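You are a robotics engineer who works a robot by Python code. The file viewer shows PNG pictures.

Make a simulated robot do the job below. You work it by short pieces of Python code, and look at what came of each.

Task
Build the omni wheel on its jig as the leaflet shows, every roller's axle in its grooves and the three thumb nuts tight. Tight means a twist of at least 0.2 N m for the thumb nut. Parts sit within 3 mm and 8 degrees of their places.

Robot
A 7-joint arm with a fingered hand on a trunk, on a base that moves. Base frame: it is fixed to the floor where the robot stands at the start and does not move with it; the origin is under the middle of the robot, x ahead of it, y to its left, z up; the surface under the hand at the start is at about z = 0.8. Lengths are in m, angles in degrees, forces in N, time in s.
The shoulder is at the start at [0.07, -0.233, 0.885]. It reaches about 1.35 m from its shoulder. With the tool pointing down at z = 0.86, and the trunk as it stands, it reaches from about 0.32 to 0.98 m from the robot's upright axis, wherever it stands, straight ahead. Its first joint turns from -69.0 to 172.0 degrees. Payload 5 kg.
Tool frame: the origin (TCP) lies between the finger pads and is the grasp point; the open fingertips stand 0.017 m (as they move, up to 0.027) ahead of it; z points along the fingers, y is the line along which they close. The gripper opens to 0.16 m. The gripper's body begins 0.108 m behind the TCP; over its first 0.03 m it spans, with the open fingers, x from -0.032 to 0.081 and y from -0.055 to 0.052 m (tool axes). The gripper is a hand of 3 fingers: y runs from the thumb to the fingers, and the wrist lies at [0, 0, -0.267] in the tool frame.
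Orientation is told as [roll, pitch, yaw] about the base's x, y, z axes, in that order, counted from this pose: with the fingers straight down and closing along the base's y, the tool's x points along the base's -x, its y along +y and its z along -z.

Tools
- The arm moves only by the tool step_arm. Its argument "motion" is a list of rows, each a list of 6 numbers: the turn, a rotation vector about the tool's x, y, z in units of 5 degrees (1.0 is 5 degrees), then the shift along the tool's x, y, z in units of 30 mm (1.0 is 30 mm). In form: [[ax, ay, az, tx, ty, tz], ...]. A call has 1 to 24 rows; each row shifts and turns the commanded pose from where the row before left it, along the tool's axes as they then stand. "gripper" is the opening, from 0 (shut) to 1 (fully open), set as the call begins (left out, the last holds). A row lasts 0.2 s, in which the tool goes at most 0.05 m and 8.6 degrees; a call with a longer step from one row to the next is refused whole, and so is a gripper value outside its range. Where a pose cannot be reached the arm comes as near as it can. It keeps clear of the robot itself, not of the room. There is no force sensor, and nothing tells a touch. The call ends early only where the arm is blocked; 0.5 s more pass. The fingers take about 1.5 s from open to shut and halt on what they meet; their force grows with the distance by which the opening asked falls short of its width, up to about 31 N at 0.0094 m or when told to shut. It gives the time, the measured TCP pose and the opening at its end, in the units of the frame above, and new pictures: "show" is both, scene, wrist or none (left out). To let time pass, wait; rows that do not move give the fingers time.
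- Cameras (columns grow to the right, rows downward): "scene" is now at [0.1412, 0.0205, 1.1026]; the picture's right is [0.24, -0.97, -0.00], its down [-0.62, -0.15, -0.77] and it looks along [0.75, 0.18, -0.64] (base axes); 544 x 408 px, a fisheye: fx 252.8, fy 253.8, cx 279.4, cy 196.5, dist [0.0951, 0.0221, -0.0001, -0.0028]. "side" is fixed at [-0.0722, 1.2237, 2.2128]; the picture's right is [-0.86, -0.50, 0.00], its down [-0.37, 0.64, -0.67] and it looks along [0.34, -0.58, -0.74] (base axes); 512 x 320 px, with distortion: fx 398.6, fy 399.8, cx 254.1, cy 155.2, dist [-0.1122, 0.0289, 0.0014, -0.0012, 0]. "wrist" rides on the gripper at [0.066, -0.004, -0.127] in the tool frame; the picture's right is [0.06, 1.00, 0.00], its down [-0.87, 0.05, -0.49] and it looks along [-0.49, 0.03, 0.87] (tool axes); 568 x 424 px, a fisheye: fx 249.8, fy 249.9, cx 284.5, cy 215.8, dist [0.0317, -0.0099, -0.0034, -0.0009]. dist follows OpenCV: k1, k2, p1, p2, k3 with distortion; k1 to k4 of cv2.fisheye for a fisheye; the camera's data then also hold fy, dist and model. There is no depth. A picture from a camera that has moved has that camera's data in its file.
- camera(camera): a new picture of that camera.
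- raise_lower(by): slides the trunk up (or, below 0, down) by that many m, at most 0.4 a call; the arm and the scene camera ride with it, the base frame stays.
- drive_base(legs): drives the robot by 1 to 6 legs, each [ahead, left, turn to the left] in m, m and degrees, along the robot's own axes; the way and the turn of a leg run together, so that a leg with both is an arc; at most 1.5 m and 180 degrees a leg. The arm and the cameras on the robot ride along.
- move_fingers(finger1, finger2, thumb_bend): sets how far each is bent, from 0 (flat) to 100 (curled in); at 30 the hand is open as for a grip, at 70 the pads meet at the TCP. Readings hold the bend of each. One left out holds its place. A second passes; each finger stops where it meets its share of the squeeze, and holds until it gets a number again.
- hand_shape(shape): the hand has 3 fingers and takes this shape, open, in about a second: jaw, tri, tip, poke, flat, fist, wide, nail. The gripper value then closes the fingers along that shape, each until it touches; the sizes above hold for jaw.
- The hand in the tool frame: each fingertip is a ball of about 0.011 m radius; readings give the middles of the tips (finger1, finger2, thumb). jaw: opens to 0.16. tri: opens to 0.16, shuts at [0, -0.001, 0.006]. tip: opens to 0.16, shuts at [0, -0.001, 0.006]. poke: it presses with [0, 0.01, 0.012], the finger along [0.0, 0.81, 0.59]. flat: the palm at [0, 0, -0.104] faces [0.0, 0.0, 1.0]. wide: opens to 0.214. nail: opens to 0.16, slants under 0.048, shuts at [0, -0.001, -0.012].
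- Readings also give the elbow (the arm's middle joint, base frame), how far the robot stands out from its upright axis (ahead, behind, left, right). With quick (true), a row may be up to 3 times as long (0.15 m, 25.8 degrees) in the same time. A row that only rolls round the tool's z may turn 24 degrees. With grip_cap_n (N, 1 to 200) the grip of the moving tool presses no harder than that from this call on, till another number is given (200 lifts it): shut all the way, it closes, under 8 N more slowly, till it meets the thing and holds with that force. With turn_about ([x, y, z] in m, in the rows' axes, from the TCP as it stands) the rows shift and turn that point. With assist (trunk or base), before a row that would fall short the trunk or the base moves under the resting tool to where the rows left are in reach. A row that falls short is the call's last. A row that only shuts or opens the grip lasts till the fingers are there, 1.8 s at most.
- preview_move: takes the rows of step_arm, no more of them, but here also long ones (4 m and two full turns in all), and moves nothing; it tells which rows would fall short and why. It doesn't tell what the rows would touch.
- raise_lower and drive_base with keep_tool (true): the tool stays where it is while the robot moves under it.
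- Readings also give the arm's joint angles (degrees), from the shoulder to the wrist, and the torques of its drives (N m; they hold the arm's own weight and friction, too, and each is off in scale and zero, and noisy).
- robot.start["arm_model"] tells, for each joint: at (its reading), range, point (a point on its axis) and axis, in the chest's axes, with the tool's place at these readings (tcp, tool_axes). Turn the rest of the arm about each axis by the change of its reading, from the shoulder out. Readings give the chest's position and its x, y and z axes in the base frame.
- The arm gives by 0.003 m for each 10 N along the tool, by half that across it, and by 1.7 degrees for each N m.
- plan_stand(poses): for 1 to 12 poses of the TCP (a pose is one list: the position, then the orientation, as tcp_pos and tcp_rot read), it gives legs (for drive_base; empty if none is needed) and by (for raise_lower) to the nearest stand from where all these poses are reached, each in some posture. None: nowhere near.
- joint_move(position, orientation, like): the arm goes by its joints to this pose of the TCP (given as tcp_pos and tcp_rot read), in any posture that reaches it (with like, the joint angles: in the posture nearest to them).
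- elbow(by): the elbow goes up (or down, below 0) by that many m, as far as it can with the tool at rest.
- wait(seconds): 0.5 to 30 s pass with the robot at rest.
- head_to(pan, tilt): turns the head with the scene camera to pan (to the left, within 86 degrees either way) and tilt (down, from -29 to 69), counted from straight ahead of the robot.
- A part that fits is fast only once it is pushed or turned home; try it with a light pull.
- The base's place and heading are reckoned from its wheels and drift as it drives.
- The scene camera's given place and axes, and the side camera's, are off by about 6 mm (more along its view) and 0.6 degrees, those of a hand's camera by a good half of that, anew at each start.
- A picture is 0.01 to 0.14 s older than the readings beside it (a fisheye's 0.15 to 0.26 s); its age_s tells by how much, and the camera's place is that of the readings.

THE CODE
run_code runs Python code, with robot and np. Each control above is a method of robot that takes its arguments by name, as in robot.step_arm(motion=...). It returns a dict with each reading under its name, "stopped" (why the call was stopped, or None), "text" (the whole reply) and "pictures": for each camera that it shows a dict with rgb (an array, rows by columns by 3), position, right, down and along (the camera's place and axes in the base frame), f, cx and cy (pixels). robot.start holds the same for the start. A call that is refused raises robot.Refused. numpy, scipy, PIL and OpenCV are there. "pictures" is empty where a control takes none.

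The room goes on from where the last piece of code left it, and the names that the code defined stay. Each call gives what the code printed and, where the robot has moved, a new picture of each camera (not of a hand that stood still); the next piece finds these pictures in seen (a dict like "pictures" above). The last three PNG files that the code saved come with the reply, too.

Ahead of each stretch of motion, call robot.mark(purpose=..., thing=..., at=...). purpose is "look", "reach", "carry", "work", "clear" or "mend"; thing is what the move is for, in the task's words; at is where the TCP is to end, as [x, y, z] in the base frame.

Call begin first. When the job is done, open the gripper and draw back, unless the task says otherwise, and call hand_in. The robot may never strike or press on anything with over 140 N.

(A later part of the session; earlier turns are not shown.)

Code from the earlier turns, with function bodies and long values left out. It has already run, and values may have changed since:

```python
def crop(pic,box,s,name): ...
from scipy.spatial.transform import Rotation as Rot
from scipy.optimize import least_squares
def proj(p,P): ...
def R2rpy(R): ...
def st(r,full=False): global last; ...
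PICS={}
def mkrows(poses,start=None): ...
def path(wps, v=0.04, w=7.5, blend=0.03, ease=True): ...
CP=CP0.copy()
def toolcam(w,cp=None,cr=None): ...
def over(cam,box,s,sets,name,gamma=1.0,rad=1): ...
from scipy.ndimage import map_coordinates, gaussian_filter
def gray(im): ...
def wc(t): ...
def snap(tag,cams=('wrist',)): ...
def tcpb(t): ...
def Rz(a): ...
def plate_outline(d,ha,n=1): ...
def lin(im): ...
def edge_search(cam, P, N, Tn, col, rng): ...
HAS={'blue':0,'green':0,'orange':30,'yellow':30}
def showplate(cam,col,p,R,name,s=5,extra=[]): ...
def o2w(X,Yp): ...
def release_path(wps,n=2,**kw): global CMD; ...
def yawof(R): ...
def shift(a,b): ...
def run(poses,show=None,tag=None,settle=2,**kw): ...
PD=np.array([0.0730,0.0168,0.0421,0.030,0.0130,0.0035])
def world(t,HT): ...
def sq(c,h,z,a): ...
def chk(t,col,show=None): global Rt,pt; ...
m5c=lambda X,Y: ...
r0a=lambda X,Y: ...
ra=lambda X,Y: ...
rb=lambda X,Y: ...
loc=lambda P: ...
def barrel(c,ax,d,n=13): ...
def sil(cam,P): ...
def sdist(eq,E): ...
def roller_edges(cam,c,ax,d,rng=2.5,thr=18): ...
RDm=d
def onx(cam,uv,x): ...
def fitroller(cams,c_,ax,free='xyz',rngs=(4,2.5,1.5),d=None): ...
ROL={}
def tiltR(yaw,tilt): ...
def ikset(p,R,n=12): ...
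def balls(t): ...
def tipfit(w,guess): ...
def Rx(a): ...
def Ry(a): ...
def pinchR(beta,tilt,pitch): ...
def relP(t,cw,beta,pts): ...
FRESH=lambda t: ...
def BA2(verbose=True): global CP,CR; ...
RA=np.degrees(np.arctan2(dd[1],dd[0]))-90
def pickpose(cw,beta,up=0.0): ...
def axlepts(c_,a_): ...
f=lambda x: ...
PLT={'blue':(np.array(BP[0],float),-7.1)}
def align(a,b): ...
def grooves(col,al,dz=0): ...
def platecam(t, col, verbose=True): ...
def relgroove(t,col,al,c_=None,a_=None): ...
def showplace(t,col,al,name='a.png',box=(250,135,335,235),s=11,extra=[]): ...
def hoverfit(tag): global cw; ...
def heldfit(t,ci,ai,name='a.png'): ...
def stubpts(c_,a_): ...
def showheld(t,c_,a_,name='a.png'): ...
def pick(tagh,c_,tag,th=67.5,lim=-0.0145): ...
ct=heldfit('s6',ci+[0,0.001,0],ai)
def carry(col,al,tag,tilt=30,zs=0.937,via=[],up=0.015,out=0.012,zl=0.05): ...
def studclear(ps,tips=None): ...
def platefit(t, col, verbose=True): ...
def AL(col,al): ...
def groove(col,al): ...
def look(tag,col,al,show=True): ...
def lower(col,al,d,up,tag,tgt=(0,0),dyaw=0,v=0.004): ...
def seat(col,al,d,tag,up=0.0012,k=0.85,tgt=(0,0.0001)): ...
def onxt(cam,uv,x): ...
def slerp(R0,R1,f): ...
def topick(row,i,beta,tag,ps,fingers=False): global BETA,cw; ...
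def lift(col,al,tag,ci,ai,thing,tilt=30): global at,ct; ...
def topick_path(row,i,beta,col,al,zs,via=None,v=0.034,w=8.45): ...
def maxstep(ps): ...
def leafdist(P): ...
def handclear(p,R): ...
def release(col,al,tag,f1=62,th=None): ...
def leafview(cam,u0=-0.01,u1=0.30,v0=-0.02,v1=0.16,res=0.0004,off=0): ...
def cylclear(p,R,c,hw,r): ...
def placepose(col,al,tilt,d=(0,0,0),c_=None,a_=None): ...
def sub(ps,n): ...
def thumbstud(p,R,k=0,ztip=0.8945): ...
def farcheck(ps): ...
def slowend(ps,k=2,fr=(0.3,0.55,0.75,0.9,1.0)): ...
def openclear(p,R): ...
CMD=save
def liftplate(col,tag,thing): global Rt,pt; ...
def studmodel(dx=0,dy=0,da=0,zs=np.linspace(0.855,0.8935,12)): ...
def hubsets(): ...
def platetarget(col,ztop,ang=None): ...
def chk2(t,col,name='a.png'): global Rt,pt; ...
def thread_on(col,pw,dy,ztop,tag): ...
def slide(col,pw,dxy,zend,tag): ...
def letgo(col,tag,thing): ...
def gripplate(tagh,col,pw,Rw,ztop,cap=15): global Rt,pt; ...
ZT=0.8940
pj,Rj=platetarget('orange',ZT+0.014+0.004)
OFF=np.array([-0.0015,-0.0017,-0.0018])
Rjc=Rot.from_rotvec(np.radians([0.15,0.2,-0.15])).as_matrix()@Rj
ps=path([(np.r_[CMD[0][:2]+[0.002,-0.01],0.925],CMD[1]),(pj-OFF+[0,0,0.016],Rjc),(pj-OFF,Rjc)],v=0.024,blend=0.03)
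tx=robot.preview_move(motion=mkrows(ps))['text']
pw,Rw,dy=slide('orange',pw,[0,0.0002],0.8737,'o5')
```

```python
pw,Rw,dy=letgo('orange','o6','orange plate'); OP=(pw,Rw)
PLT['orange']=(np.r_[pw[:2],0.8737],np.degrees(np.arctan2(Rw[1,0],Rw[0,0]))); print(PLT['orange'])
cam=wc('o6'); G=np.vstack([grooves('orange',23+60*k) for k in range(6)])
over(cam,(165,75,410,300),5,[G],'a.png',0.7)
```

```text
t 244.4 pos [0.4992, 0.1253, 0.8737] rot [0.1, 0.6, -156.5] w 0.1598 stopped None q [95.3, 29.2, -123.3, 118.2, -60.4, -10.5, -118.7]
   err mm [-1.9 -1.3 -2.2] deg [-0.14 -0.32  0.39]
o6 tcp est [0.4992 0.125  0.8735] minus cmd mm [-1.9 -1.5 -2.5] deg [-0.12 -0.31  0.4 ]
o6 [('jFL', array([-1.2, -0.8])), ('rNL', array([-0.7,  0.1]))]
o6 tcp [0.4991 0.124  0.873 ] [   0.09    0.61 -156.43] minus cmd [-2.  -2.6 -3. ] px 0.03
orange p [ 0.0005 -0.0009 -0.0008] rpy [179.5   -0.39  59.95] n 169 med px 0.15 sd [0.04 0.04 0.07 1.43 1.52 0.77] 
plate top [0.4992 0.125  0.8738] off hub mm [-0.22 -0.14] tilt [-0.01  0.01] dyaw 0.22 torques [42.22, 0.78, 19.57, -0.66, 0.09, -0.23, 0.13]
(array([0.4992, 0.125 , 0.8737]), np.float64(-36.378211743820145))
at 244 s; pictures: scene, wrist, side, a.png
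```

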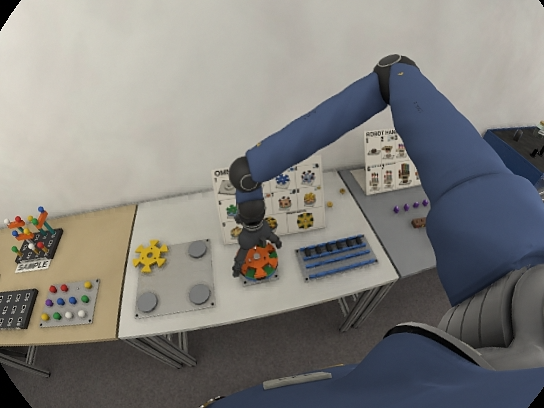

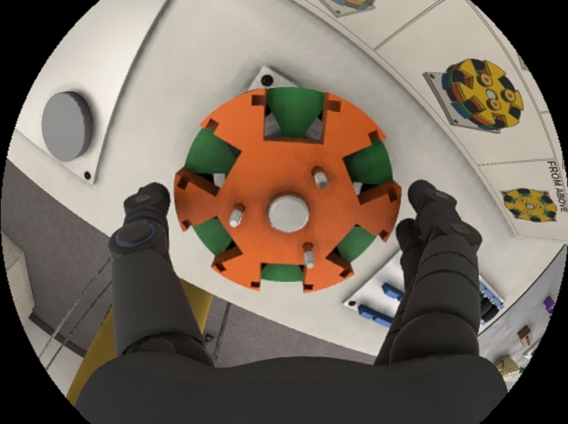

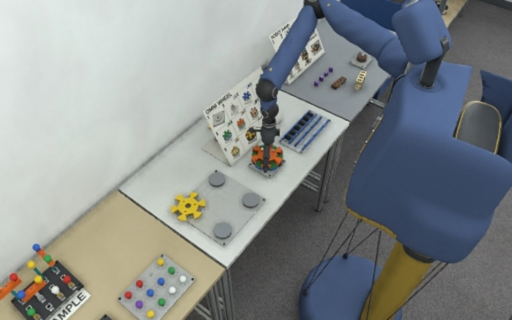

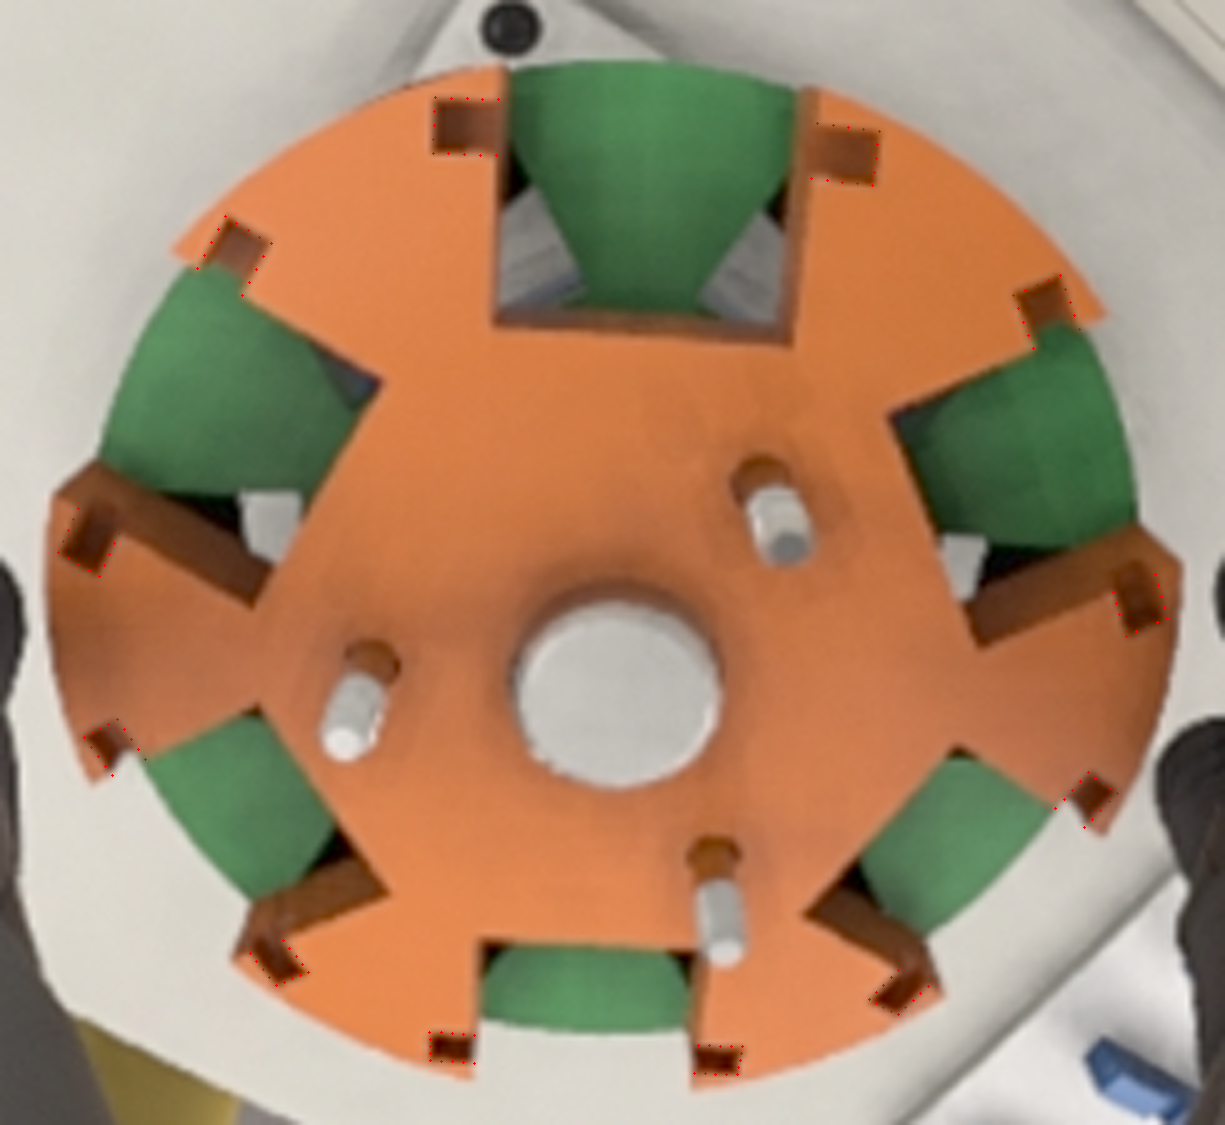

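```python
OFFP=np.array([0.0002,-0.0016,-0.0016])
cw=np.array(ROL[1,5]); BETA=RA+270
p,R=pickpose(cw,BETA,0.0135)
save=[CMD[0].copy(),CMD[1].copy()]
psA=path([(CMD[0]+[0,0,0.04],CMD[1]),(CMD[0]+[-0.006,-0.025,0.06],slerp(CMD[1],R,0.08))],v=0.025,blend=0.015)
CMD=list(psA[-1]); psB=path([(np.r_[(p-OFFP)[:2],0.895],R),(p-OFFP,R)],v=0.034,blend=0.025); CMD=save
print(np.round([q for q,_ in psA],3).tolist(),len(psB),[openclear(q,Q) for q,Q in psA+psB])
tx=robot.preview_move(motion=mkrows(psA+psB))['text']; assert 'every row is in reach' in tx
run(psA)
robot.mark(purpose='reach',thing='next roller in the rack',at=[float(v) for v in pickpose(cw,BETA)[0]])
run(psB,gripper=0.14,grip_cap_n=8); print(last['fingertips'],last['bend'])
st(robot.move_fingers(thumb_bend=65.3,finger2=79,finger1=62.5)); print(last['fingertips'],last['bend'])
snap('x1'); cf=hoverfit('x1')
```

```text
[[0.501, 0.127, 0.888], [0.501, 0.125, 0.911], [0.497, 0.111, 0.929], [0.495, 0.102, 0.936]] 14 [79, 91, 103, 109, 110, 113, 115, 118, 121, 124, 130, 127, 125, 118, 111, 101, 87, 79]
t 245.7 pos [0.4923, 0.1014, 0.933] rot [-0.2, 0.7, -160.6] w 0.1598 stopped None q [99.6, 33.3, -121.7, 122.6, -62.9, -7.7, -114.1]
   err mm [-2.8 -0.2 -2.9] deg [-0.07 -0.41  0.37]
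t 249.6 pos [0.4545, -0.2773, 0.8409] rot [-3.0, -0.9, 152.6] w 0.0223 stopped None q [91.2, 73.4, -122.1, 112.6, -58.9, -9.2, -117.0]
   err mm [ 1.3 -0.1 -2.1] deg [ 0.09 -0.26  0.42]
[[0.0151, 0.0208, 0.0061], [-0.0149, 0.0216, 0.0061], [-0.0005, -0.0233, 0.0058]] [65.0, 64.0, 64.0]
t 250.9 pos [0.4548, -0.2772, 0.841] rot [-3.0, -0.9, 152.6] w 0.0362 stopped None q [91.2, 73.4, -122.1, 112.6, -58.9, -9.2, -117.0]
[[0.0145, 0.0263, 0.0065], [-0.0147, 0.0037, -0.002], [-0.0002, -0.0219, 0.0046]] [62.0, 74.0, 65.0]
x1 tcp est [ 0.4546 -0.2769  0.8409] minus cmd mm [ 1.4  0.3 -2. ] deg [ 0.08 -0.2   0.46]
x1 [('jFR', array([-0.3, -0.4])), ('jNR', array([-1. , -0.6])), ('rFR', array([-2.5, -0.4]))]
x1 tcp [ 0.4538 -0.2784  0.8412] [ -2.97  -0.91 152.68] minus cmd [ 0.6 -1.2 -1.8] px 0.27
roller [-0.3  0.3  0. ] 0.27 60
tips rel roller [[3.0, 28.5, 14.5], [22.4, -2.5, 24.6], [-0.3, -21.6, 19.1]]
at 251 s; pictures: scene, wrist, side, a.png
```

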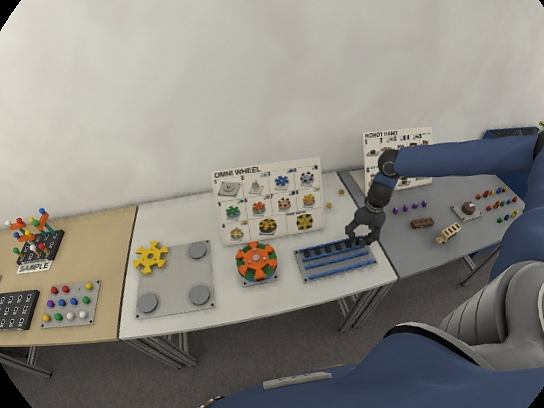

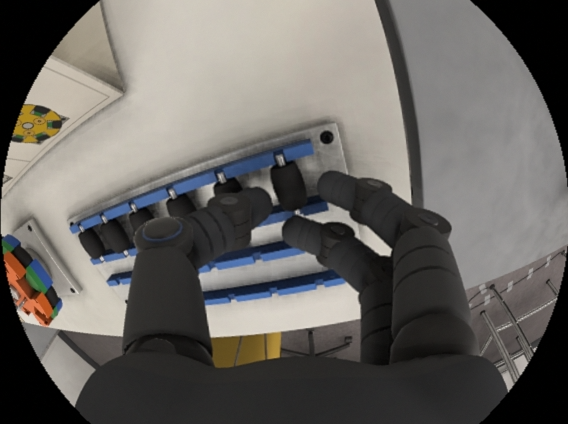

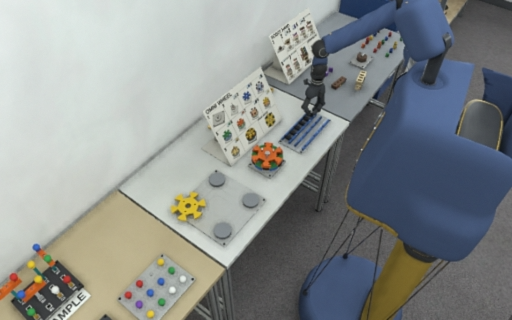

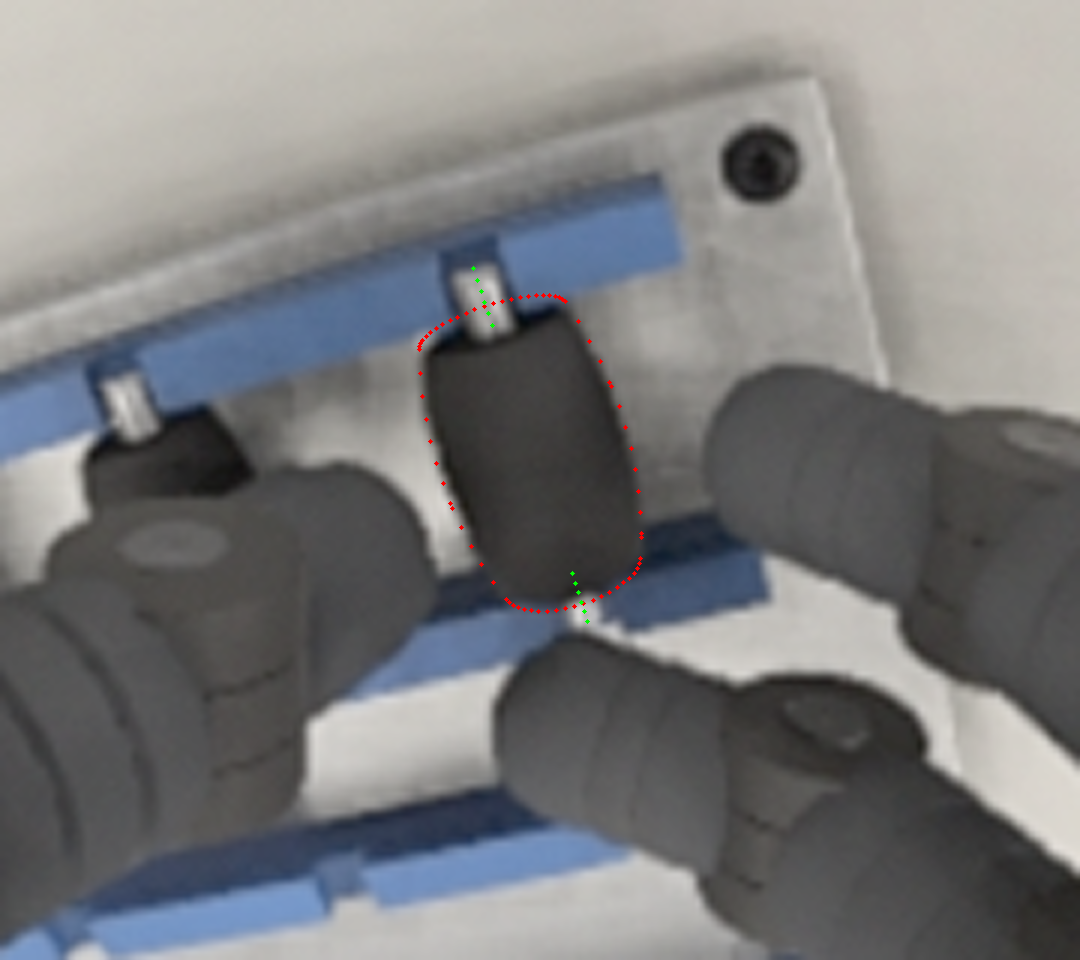

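```python
ci,ai=pick('x1',cf,'x2')
al=323.6; TL=24
lift('orange',al,'x3',ci,ai,'roller to the far right notch of the orange plate',tilt=TL)
```

```text
move mm [ -0.6   0.6 -13. ]
t 252.0 pos [0.4548, -0.278, 0.8288] rot [-3.0, -0.9, 152.6] w 0.0358 stopped None q [90.0, 72.9, -122.2, 111.9, -57.6, -9.6, -117.3]
   err mm [ 2.2 -1.4 -1.2] deg [ 0.09 -0.26  0.42]
t 254.0 pos [0.4546, -0.2776, 0.829] rot [-3.0, -0.9, 152.6] w 0.0246 stopped None q [90.0, 73.0, -122.2, 112.0, -57.5, -9.7, -117.3]
[[0.0146, 0.0179, 0.0078], [-0.0143, -0.0072, -0.0077], [-0.0004, -0.018, 0.005]] [65.0, 79.0, 68.0]
x2 tcp est [ 0.454  -0.2773  0.829 ] minus cmd mm [ 1.3 -0.6 -1. ] deg [ 0.09 -0.17  0.46]
x2 [('jFR', array([-0.3, -0.6])), ('jNR', array([-0.7, -0.4])), ('rFR', array([-0.8, -0.9]))]
x2 tcp [ 0.4532 -0.2776  0.829 ] [ -2.97  -0.93 152.69] minus cmd [ 0.6 -1.  -1. ] px 0.16
tips rel roller [[0.6, 19.8, 1.4], [18.8, -13.0, 18.7], [1.9, -18.9, 6.3]]
in hand [ 8.2 -0.7 10.3] [-0.936  0.353 -0.003]
t 255.4 pos [0.4528, -0.2781, 0.8412] rot [-3.0, -0.9, 152.6] w 0.0242 stopped None q [90.8, 73.6, -121.6, 112.8, -59.0, -9.4, -117.0]
   err mm [ 0.2 -1.5 -0.8] deg [ 0.09 -0.26  0.42]
x3 tcp est [ 0.4529 -0.2781  0.8414] minus cmd mm [ 0.3 -1.5 -0.6] deg [ 0.04 -0.25  0.51]
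[[0.0146, 0.0179, 0.0078], [-0.015, -0.0064, -0.0084], [-0.0004, -0.018, 0.005]] [66.0, 79.0, 68.0]
free fit [ 7.08  0.35 14.73] [-0.941  0.315  0.12 ] 0.27 55
xy fit [ 8.01  0.33 12.69] 0.49 55
-> [ 8.87  0.23 10.69]
at 255 s; pictures: scene, wrist, side, a.png, b.png
```

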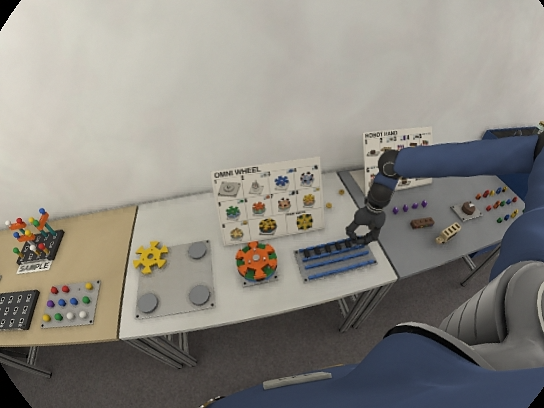

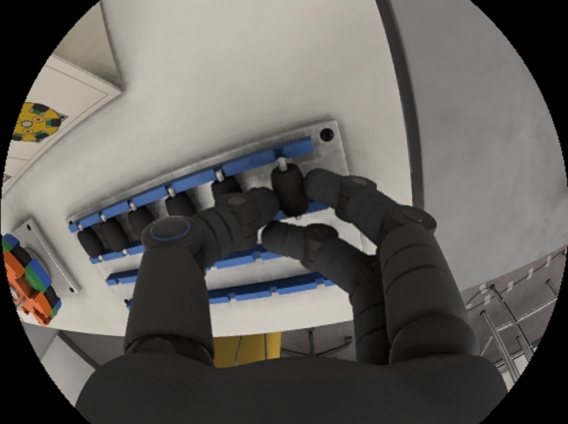

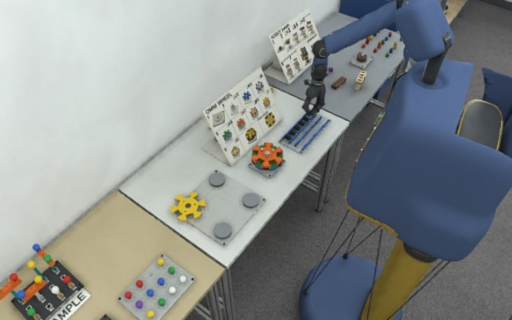

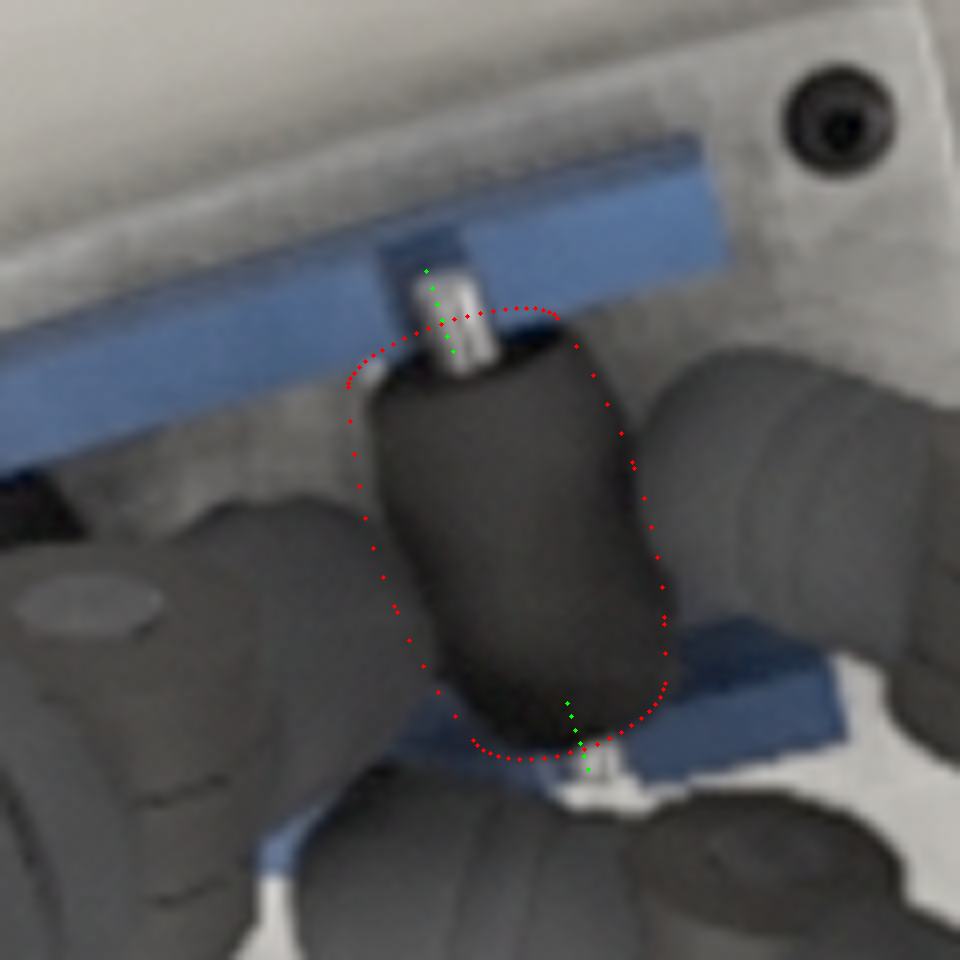

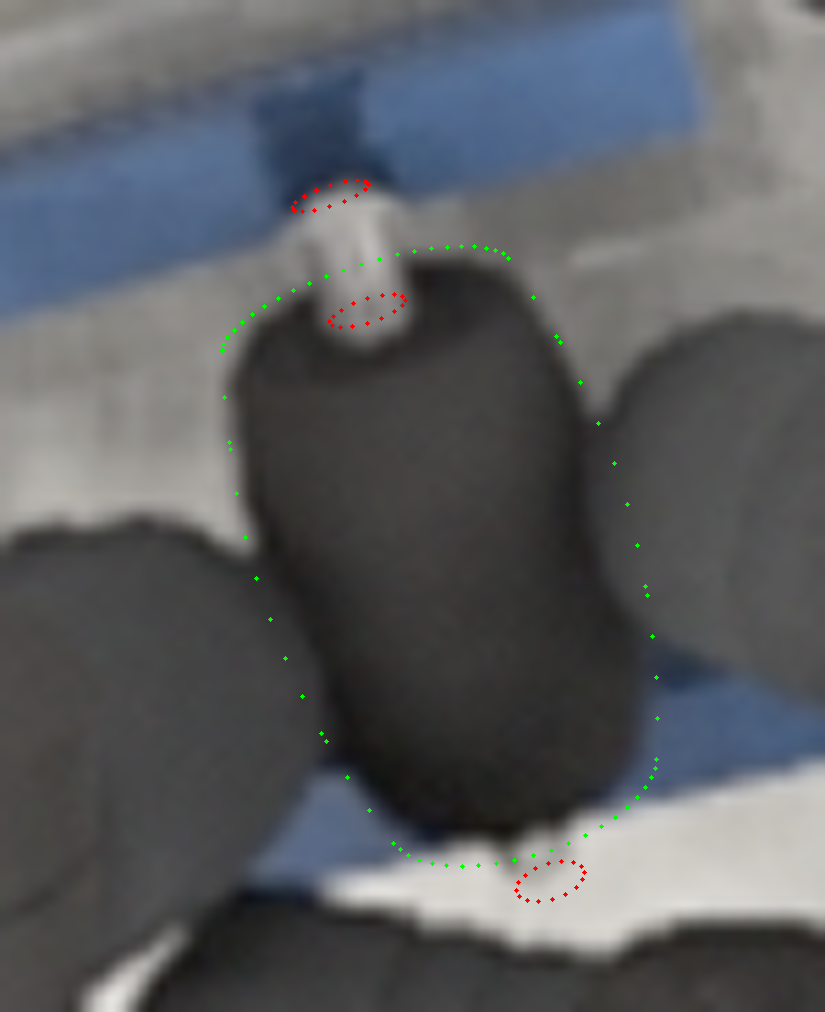

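```python
RDt=np.array([0.01072,0.00838,0.01575])
def facepts(c_,a_,x,r,n=40):
    e1=np.cross(a_,[0,0,1.]); e1/=np.linalg.norm(e1); e2=np.cross(a_,e1); t=np.linspace(0,2*np.pi,n,endpoint=False)
    return c_+a_*x+r*(np.cos(t)[:,None]*e1+np.sin(t)[:,None]*e2)
def scan(g,u,n,rng,sign):
    ss=np.arange(-rng-1,rng+1.01,0.2); Q=u[:,None]+ss[None,:,None]*n[:,None]
    v=map_coordinates(g,[Q[...,1],Q[...,0]],order=3,mode='nearest'); dv=sign*np.gradient(v,axis=1)*5; dv[:,:5]=-9;dv[:,-5:]=-9
    k=np.clip(dv.argmax(1),5,len(ss)-6); i=np.arange(len(k)); idx=k[:,None]+np.arange(-4,5); wv=np.maximum(dv[i[:,None],idx]-0.6*dv[i,k][:,None],0); so=(wv*ss[idx]).sum(1)/np.maximum(wv.sum(1),1e-9)
    return u+so[:,None]*n,dv[i,k]
def fullfit(t,c_,a_,zp,show=None,verbose=True):
    cam=toolcam(PICS[t]['wrist']); g=gray(cam['rgb']).astype(float); gs=gaussian_filter(g,0.6); c_=np.array(c_,float); a_=np.array(a_,float)
    def rim(c_,a_,x,r):
        P=facepts(c_,a_,x,r); u=proj(cam,P); tn=np.roll(u,-1,0)-np.roll(u,1,0); n=np.c_[tn[:,1],-tn[:,0]]; n/=np.linalg.norm(n,axis=1)[:,None]
        n*=np.sign(((u-u.mean(0))*n).sum(1))[:,None]; return u,n
    for rng in (2.5,1.5,1.2):
        E=roller_edges(cam,c_,a_,RDt,rng); dn=proj(cam,c_)[0]-proj(cam,c_-a_*0.0157)[0]; dn/=np.linalg.norm(dn)
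        u,n=rim(c_,a_,-RDt[2],RDt[1]); m1=n@dn>0.8; e1_,s1=scan(gs,u[m1],n[m1],rng,1); n1=n[m1]
        u,n=rim(c_,a_,-RDt[2],0.0023); m2=n@dn>-0.1; e2_,s2=scan(g,u[m2],n[m2],rng,-1); n2=n[m2]
        b1=np.cross([0,0,1.],a_); b1/=np.linalg.norm(b1); b2=np.cross(a_,b1)
        def un(x): x=x-1; a=a_+x[3]*b1*50+x[4]*b2*50; return c_+x[:3],a/np.linalg.norm(a)
        def res(x):
            c,a=un(x)
            return np.r_[sdist(sil(cam,barrel(c,a,RDt))[1],E),((rim(c,a,-RDt[2],RDt[1])[0][m1]-e1_)*n1).sum(1)*(s1>1.5),((rim(c,a,-RDt[2],0.0023)[0][m2]-e2_)*n2).sum(1)*(s2>8)*0.7,(c[2]-zp)/0.001*0.5]
        s=least_squares(res,np.ones(5),x_scale=1e-3,loss='cauchy',f_scale=0.4,diff_step=1e-6); c_,a_=un(s.x)
    if verbose: print(t,np.round(c_*1e3,2),np.round(a_,3),'med',round(np.median(np.abs(s.fun)),2),len(E),(s1>1.5).sum(),(s2>8).sum())
    if show: over(cam,(250,140,325,232),11,[stubpts(c_,a_),sil(cam,barrel(c_,a_,RDt))[0],facepts(c_,a_,-RDt[2],RDt[1]),e1_,e2_],show,0.55,rad=2)
    return c_,a_
a00=np.array([-0.934,0.357,0.0])
for t,c_ in (('r13',(7.8,-3.6,10.4)),('q1',(7.8,-3.6,10.4)),('s6',(7.9,.8,9.9)),('s7',(7.9,.8,9.9)),('t3',(7.2,1.3,10)),('t4',(7.2,1.3,10)),('u3',(8,.7,10.2)),('u4',(8,.7,10.2)),('v3',(8.7,.1,10.4)),('v4',(8.7,.1,10.4)),('w3',(8.3,1,9.7)),('w4',(8.3,1,9.7)),('w6',(8.3,1,9.7))):
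    fullfit(t,np.array(c_)*1e-3,a00,c_[2]*1e-3)
c7,a7=fullfit('x3',ct,a00,0.0107,'a.png')
```

```text
r13 [ 8.2  -3.39 10.53] [-0.922  0.385 -0.044] med 0.25 58 14 20
q1 [ 8.26 -3.48 10.61] [-0.923  0.382 -0.041] med 0.21 54 11 20
s6 [ 7.54  0.78 11.19] [-0.931  0.361 -0.051] med 0.16 59 14 20
s7 [ 7.2   0.9  11.91] [-0.931  0.362 -0.05 ] med 0.21 55 14 20
t3 [ 6.9   1.3  10.79] [-0.93   0.366 -0.035] med 0.25 66 15 20
t4 [ 6.71  1.37 11.08] [-0.925  0.379 -0.034] med 0.23 54 15 20
u3 [ 7.36  0.88 11.8 ] [-0.927  0.375 -0.017] med 0.25 54 14 20
u4 [ 7.61  0.94 11.64] [-0.925  0.38  -0.013] med 0.23 61 13 20
v3 [ 8.54  0.16 11.04] [-0.925  0.377 -0.034] med 0.25 52 15 20
v4 [ 8.7   0.15 10.95] [-0.921  0.387 -0.035] med 0.2 59 15 20
w3 [ 7.95  1.13 10.5 ] [-0.936  0.352  0.01 ] med 0.2 53 11 20
w4 [ 8.17  1.13 10.68] [-0.937  0.35   0.001] med 0.17 48 14 16
w6 [ 7.21  1.01 12.54] [-0.926  0.378  0.015] med 0.21 52 14 20
x3 [ 7.74  0.26 13.38] [-0.942  0.329  0.06 ] med 0.22 52 14 20
at 255 s; pictures: a.png
```

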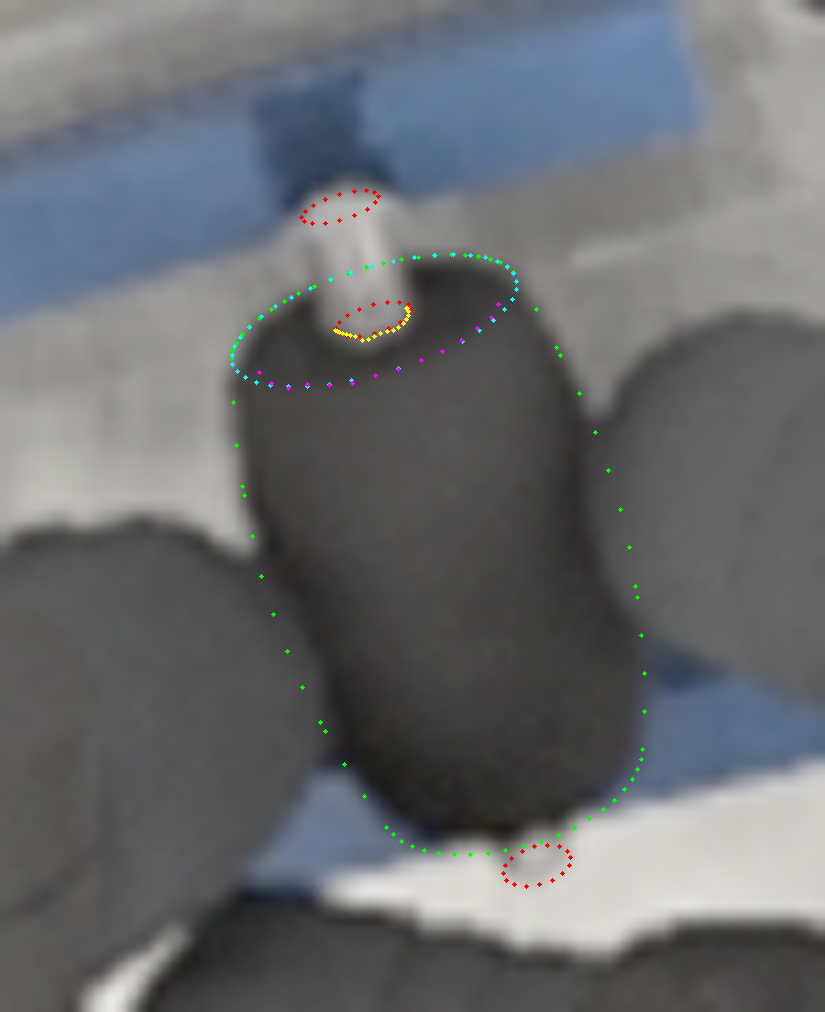

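```python
st(robot.wait(seconds=1.0)); snap('x3b'); print(last['fingertips'])
c7b,a7b=fullfit('x3b',c7,a7,0.0107,'a.png')
```

```text
t 256.4 pos [0.453, -0.278, 0.8412] rot [-3.0, -0.9, 152.6] w 0.0242 stopped None q [90.8, 73.6, -121.6, 112.7, -59.0, -9.4, -117.0]
x3b tcp est [ 0.4531 -0.278   0.8414] minus cmd mm [ 0.5 -1.4 -0.6] deg [ 0.04 -0.25  0.51]
[[0.0146, 0.0179, 0.0078], [-0.0151, -0.0067, -0.0078], [-0.0004, -0.018, 0.005]]
x3b [ 7.63  0.27 13.69] [-0.943  0.328  0.06 ] med 0.26 56 13 20
at 256 s; pictures: scene, wrist, side, a.png
```

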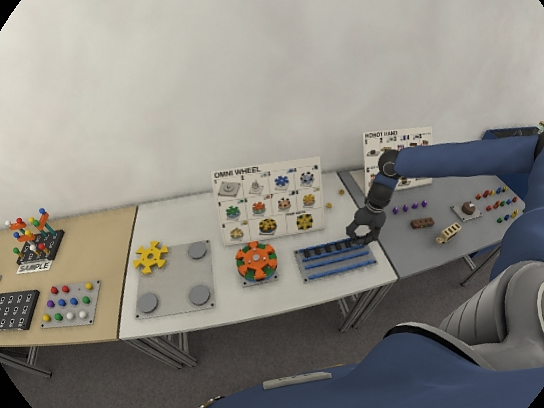

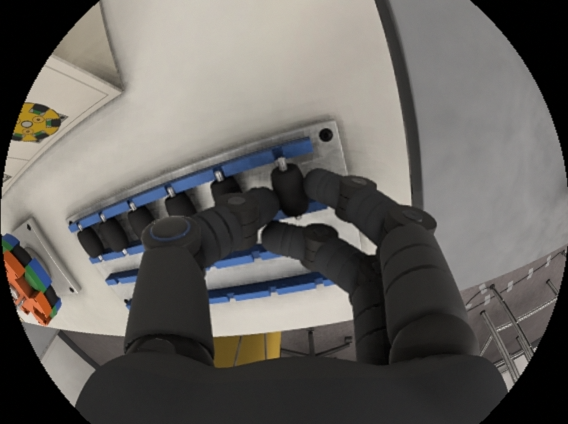

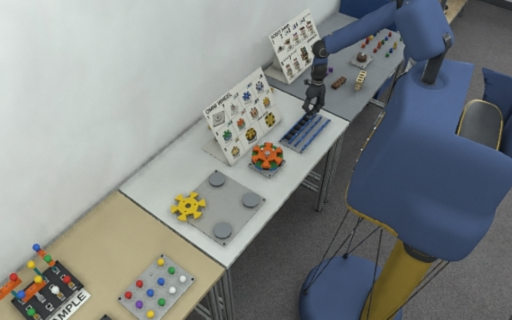

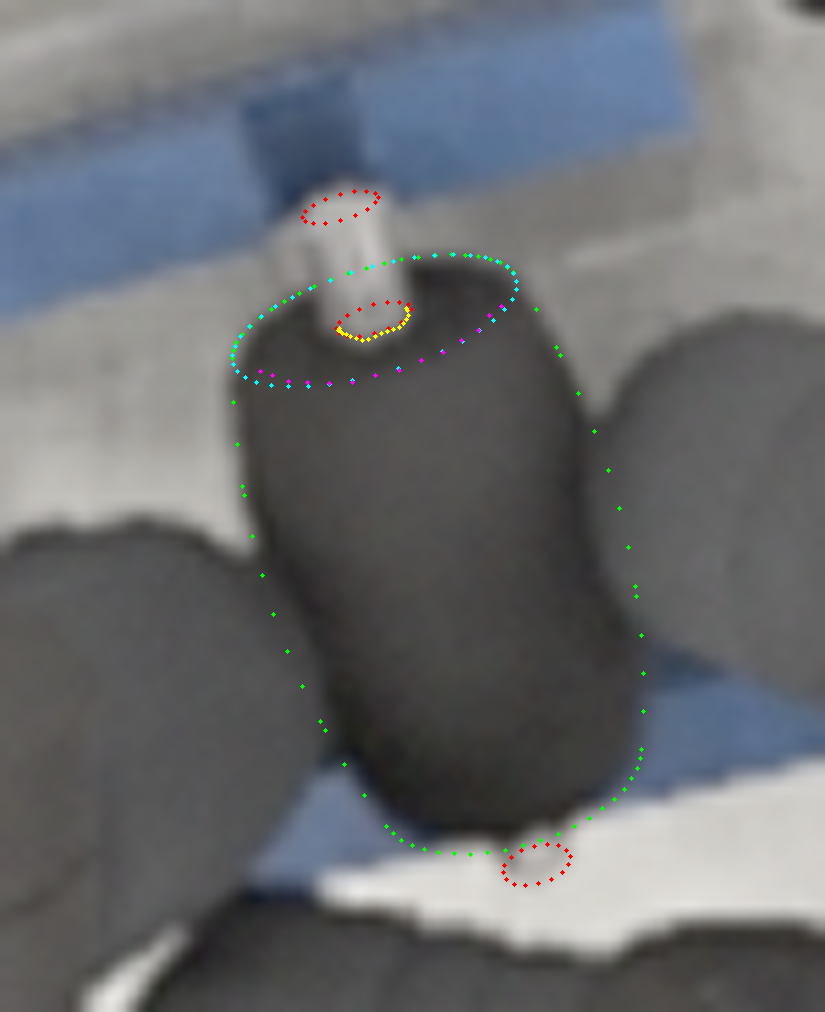

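```python
def unbias(c_,a_):
    los=(c_-CP)/(c_-CP)[2]; c2=c_-los*0.0009; u=los/np.linalg.norm(los); e=u-(u@a_)*a_; e/=np.linalg.norm(e); a2=a_+0.03*e
    return c2,a2/np.linalg.norm(a2)
def besttilt(col,al,tips):
    out=[]
    for tl in range(18,31):
        p,R=placepose(col,al,tl,(0,0,0.0018)); g,B=groove(col,al); f,_,th=(np.array(tips)@R.T+p-g)@B
        out.append((min(np.hypot(f[0]-0.0089,f[2]+0.011)-0.0102,np.hypot(th[0]+0.022,th[2]-0.003)-0.0118),tl))
    m,tl=max(out); print('tilt',tl,'room mm',round(m*1e3,1)); return tl
ct,at=unbias((c7+c7b)/2,(a7+a7b)/2); print(ct,at)
TL=besttilt('orange',al,last['fingertips'])
OFF=np.array([-0.0021,-0.0008,-0.0016])
ps=carry('orange',al,'x4',tilt=TL,zs=0.925,out=0.004,zl=0.04); ps=slowend(ps,2,(0.35,0.65,0.87,1.0))
print(len(ps),studclear(ps),maxstep(ps),[int(handclear(p,R).min()) for p,R in ps])
tx=robot.preview_move(motion=mkrows(ps))['text']; print(tx); assert 'every row is in reach' in tx
RDm_old=RDm; 
def showplace(t,col,al,name='a.png',box=(250,135,335,235),s=11,extra=[]):
    p,R=tcpb(t); P,_=plate_outline(PD,HAS[col],3); c,ang=PLT[col]
    V,_=sil(toolcam(PICS[t]['wrist']),barrel(ct,at,RDt))
    return over(wc(t),box,s,[P@Rz(ang).T+c,grooves(col,al),stubpts(ct,at)@R.T+p,V]+extra,name,0.65,rad=2)
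run(ps,tag='x4'); d,a=look('x4','orange',al); print(unbias(*fullfit('x4',ct,at,0.0107)))
```

```text
[0.0081 0.0002 0.0126] [-0.9414  0.3252  0.0898]
tilt 24 room mm 3.8
19 [349 344 323 296 269 242 216 190 164 139 116  94  74  58  36  29  23  17  15] [ 5.  27.6] [126, 135, 134, 119, 101, 89, 83, 77, 72, 68, 63, 59, 54, 48, 43, 39, 36, 33, 31]
every row is in reach
fingertips at the last pose, as now bent (base frame): [[0.567, 0.076, 0.882], [0.537, 0.075, 0.912], [0.538, 0.095, 0.901]]
t 261.0 pos [0.5493, 0.0811, 0.898] rot [-21.3, -12.3, -141.7] w 0.0242 stopped None q [92.2, 34.5, -117.2, 98.8, -65.6, 21.9, -153.0]
   err mm [-2.   0.1 -2.6] deg [-0.16  0.11  0.37]
x4 tcp est [0.5494 0.0804 0.8988] minus cmd mm [-1.9 -0.6 -1.8] deg [-0.14  0.11  0.4 ]
x4 tcp-cmd [-2.1 -2.  -1.8] plate d [-1.07 -0.3 ] ang -36.01 n 103 med px 0.18
x4 roller - groove (out, along, up) mm [ 1.06 -1.2  14.8 ] yaw -0.0 pitch -0.15
[[0.0146, 0.0179, 0.0078], [-0.0151, -0.0067, -0.0078], [-0.0004, -0.018, 0.005]]
x4 [ 7.68  0.34 14.09] [-0.942  0.328  0.065] med 0.2 51 10 20
(array([0.0081, 0.0003, 0.0132]), array([-0.9411,  0.3247,  0.0946]))
at 261 s; pictures: scene, wrist, side, a.png
```

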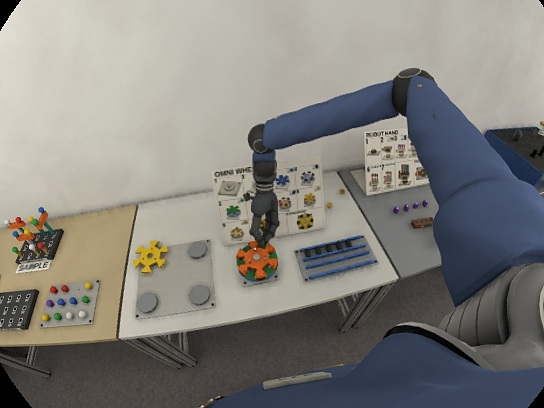

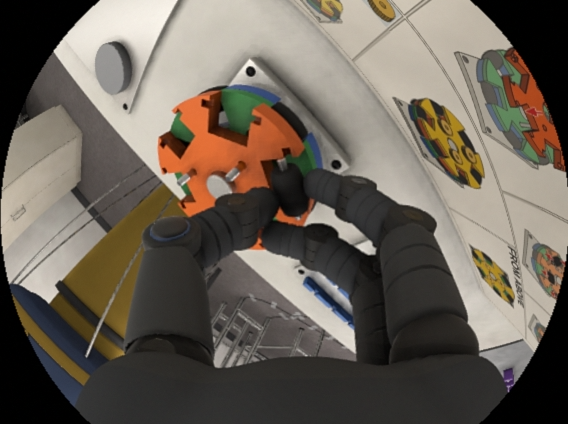

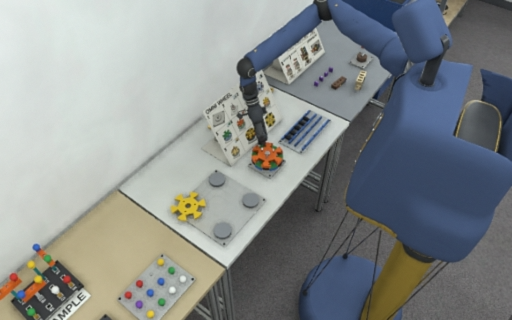

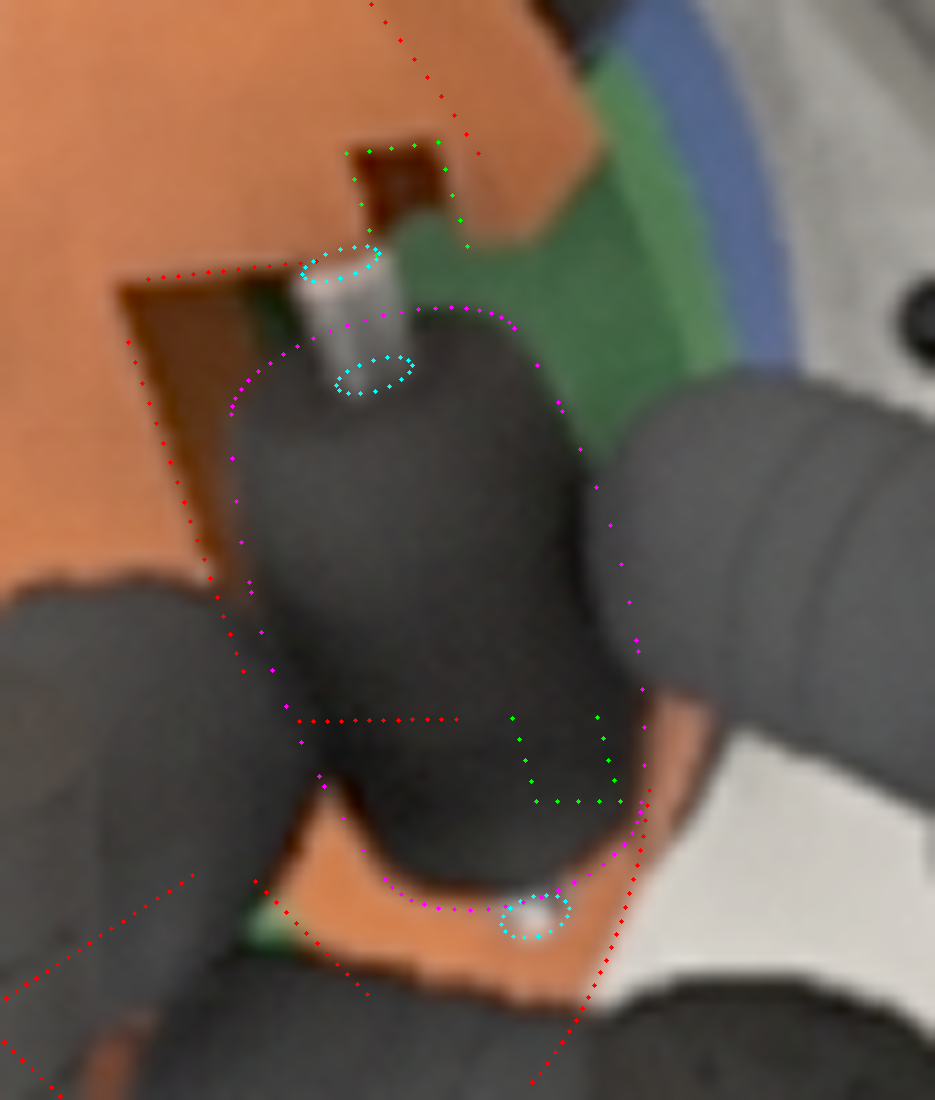

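```python
los=(ct-CP)/(ct-CP)[2]; ct=ct+los*0.0003
d,a=relgroove('x4','orange',al)
d,a=lower('orange',al,d,0.0075,'x5',tgt=(0.0,0.0001))
```

```text
x4 roller - groove (out, along, up) mm [ 0.92 -1.35 14.55] yaw -0.0 pitch -0.15
t 262.4 pos [0.5488, 0.0815, 0.8922] rot [-21.3, -12.2, -141.7] w 0.022 stopped None q [91.7, 34.2, -117.3, 98.4, -65.4, 21.6, -153.2]
   err mm [-2.6 -1.2 -1.3] deg [-0.1   0.03  0.37]
x5 tcp est [0.5491 0.0812 0.8926] minus cmd mm [-2.3 -1.4 -1. ] deg [-0.17  0.04  0.36]
x5 tcp-cmd [-3.1 -1.6 -2.1] plate d [-1.8  0.8] ang -36.69 n 107 med px 0.17
x5 roller - groove (out, along, up) mm [0.2  0.13 7.13] yaw 0.73 pitch -0.18
[[0.0143, 0.0145, 0.008], [-0.0151, -0.0067, -0.0078], [0.0001, -0.0192, 0.0044]]
at 262 s; pictures: scene, wrist, side, a.png
```

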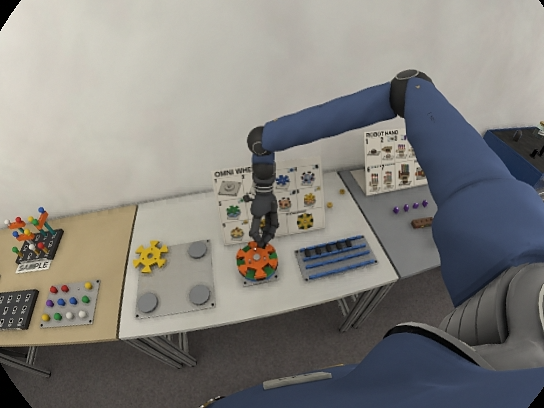

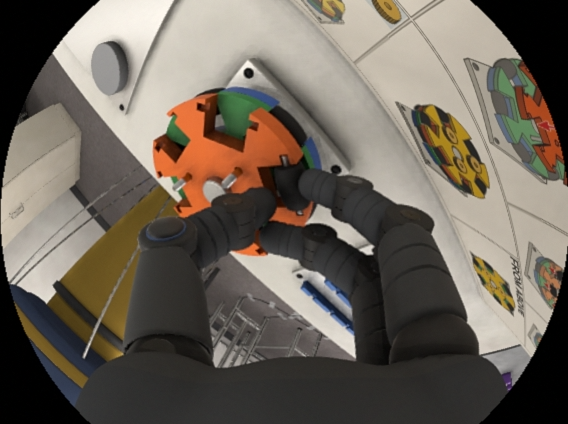

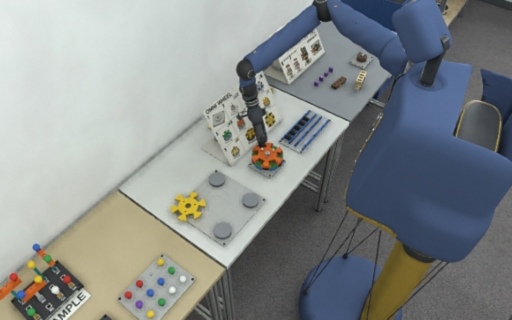

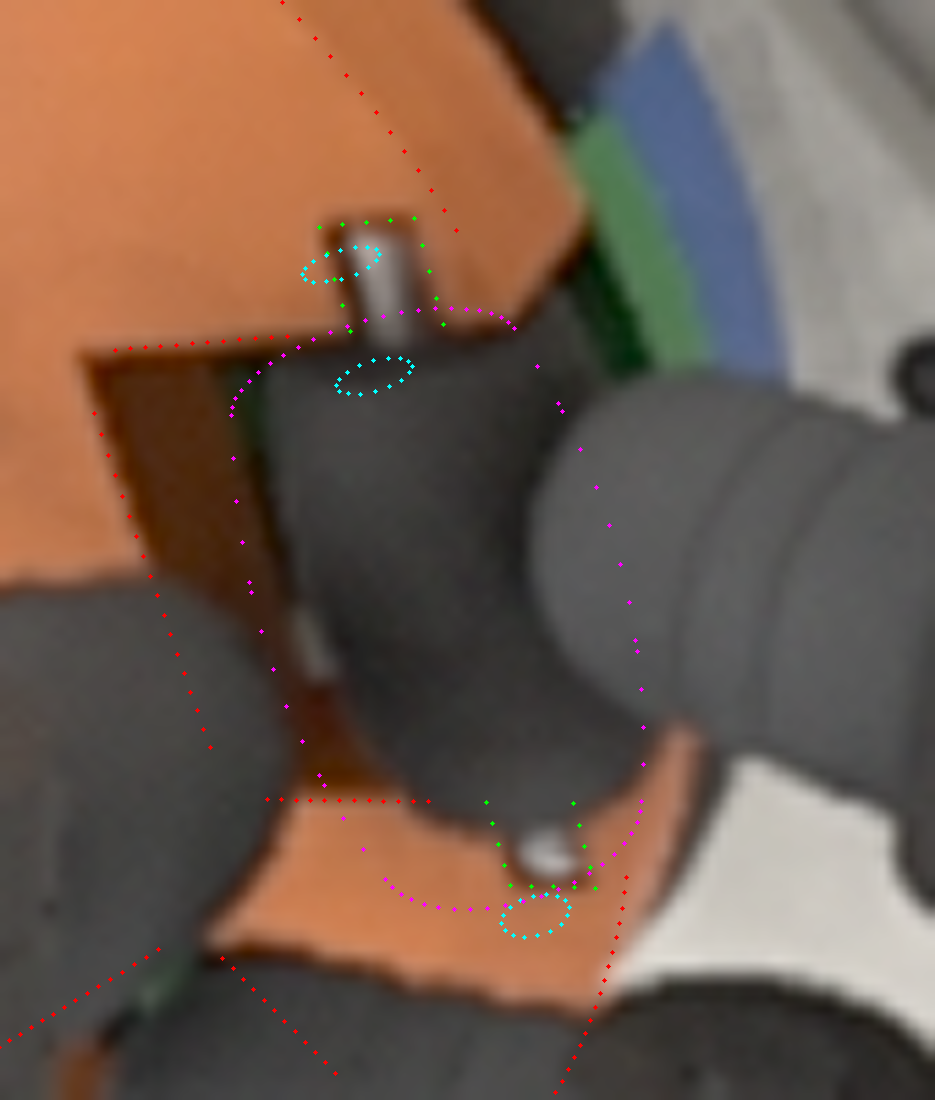

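```python
release('orange',al,'x6',th=65.3)
g,B=groove('orange',al)
c_,a_,med,n=fitroller([wc('x6')],g+[0,0,0.0006],B[:,1],free='xy',d=RDt); print('seated fit',np.round((c_-g)@B*1e3,2),med,n)
def showseat(t,col,al,name='a.png',box=(250,135,335,235),s=11):
    g,B=groove(col,al); g=g+[0,0,0.0006]
    return over(wc(t),box,s,[grooves(col,al),stubpts(g,B[:,1]),sil(wc(t),barrel(g,B[:,1],RDt))[0]],name,0.65,rad=2)
showseat('x6','orange',al)
```

```text
t 263.7 pos [0.5486, 0.0817, 0.8923] rot [-21.3, -12.2, -141.7] w 0.0327 stopped None q [91.6, 34.2, -117.3, 98.4, -65.3, 21.6, -153.2]
x6 tcp est [0.5489 0.0814 0.8926] minus cmd mm [-2.5 -1.3 -0.9] deg [-0.16  0.05  0.37]
x6 tcp-cmd [-3.3 -1.4 -2.1] plate d [-1.85  0.82] ang -36.71 n 106 med px 0.15
x6 roller - groove (out, along, up) mm [0.01 0.16 7.17] yaw 0.74 pitch -0.14
[[0.015, 0.0235, 0.0058], [-0.0151, -0.0067, -0.0078], [-0.0002, -0.0225, 0.0052]]
seated fit [0.23 0.3  0.6 ] 0.28667691634419157 42
at 264 s; pictures: scene, wrist, side, a.png
```

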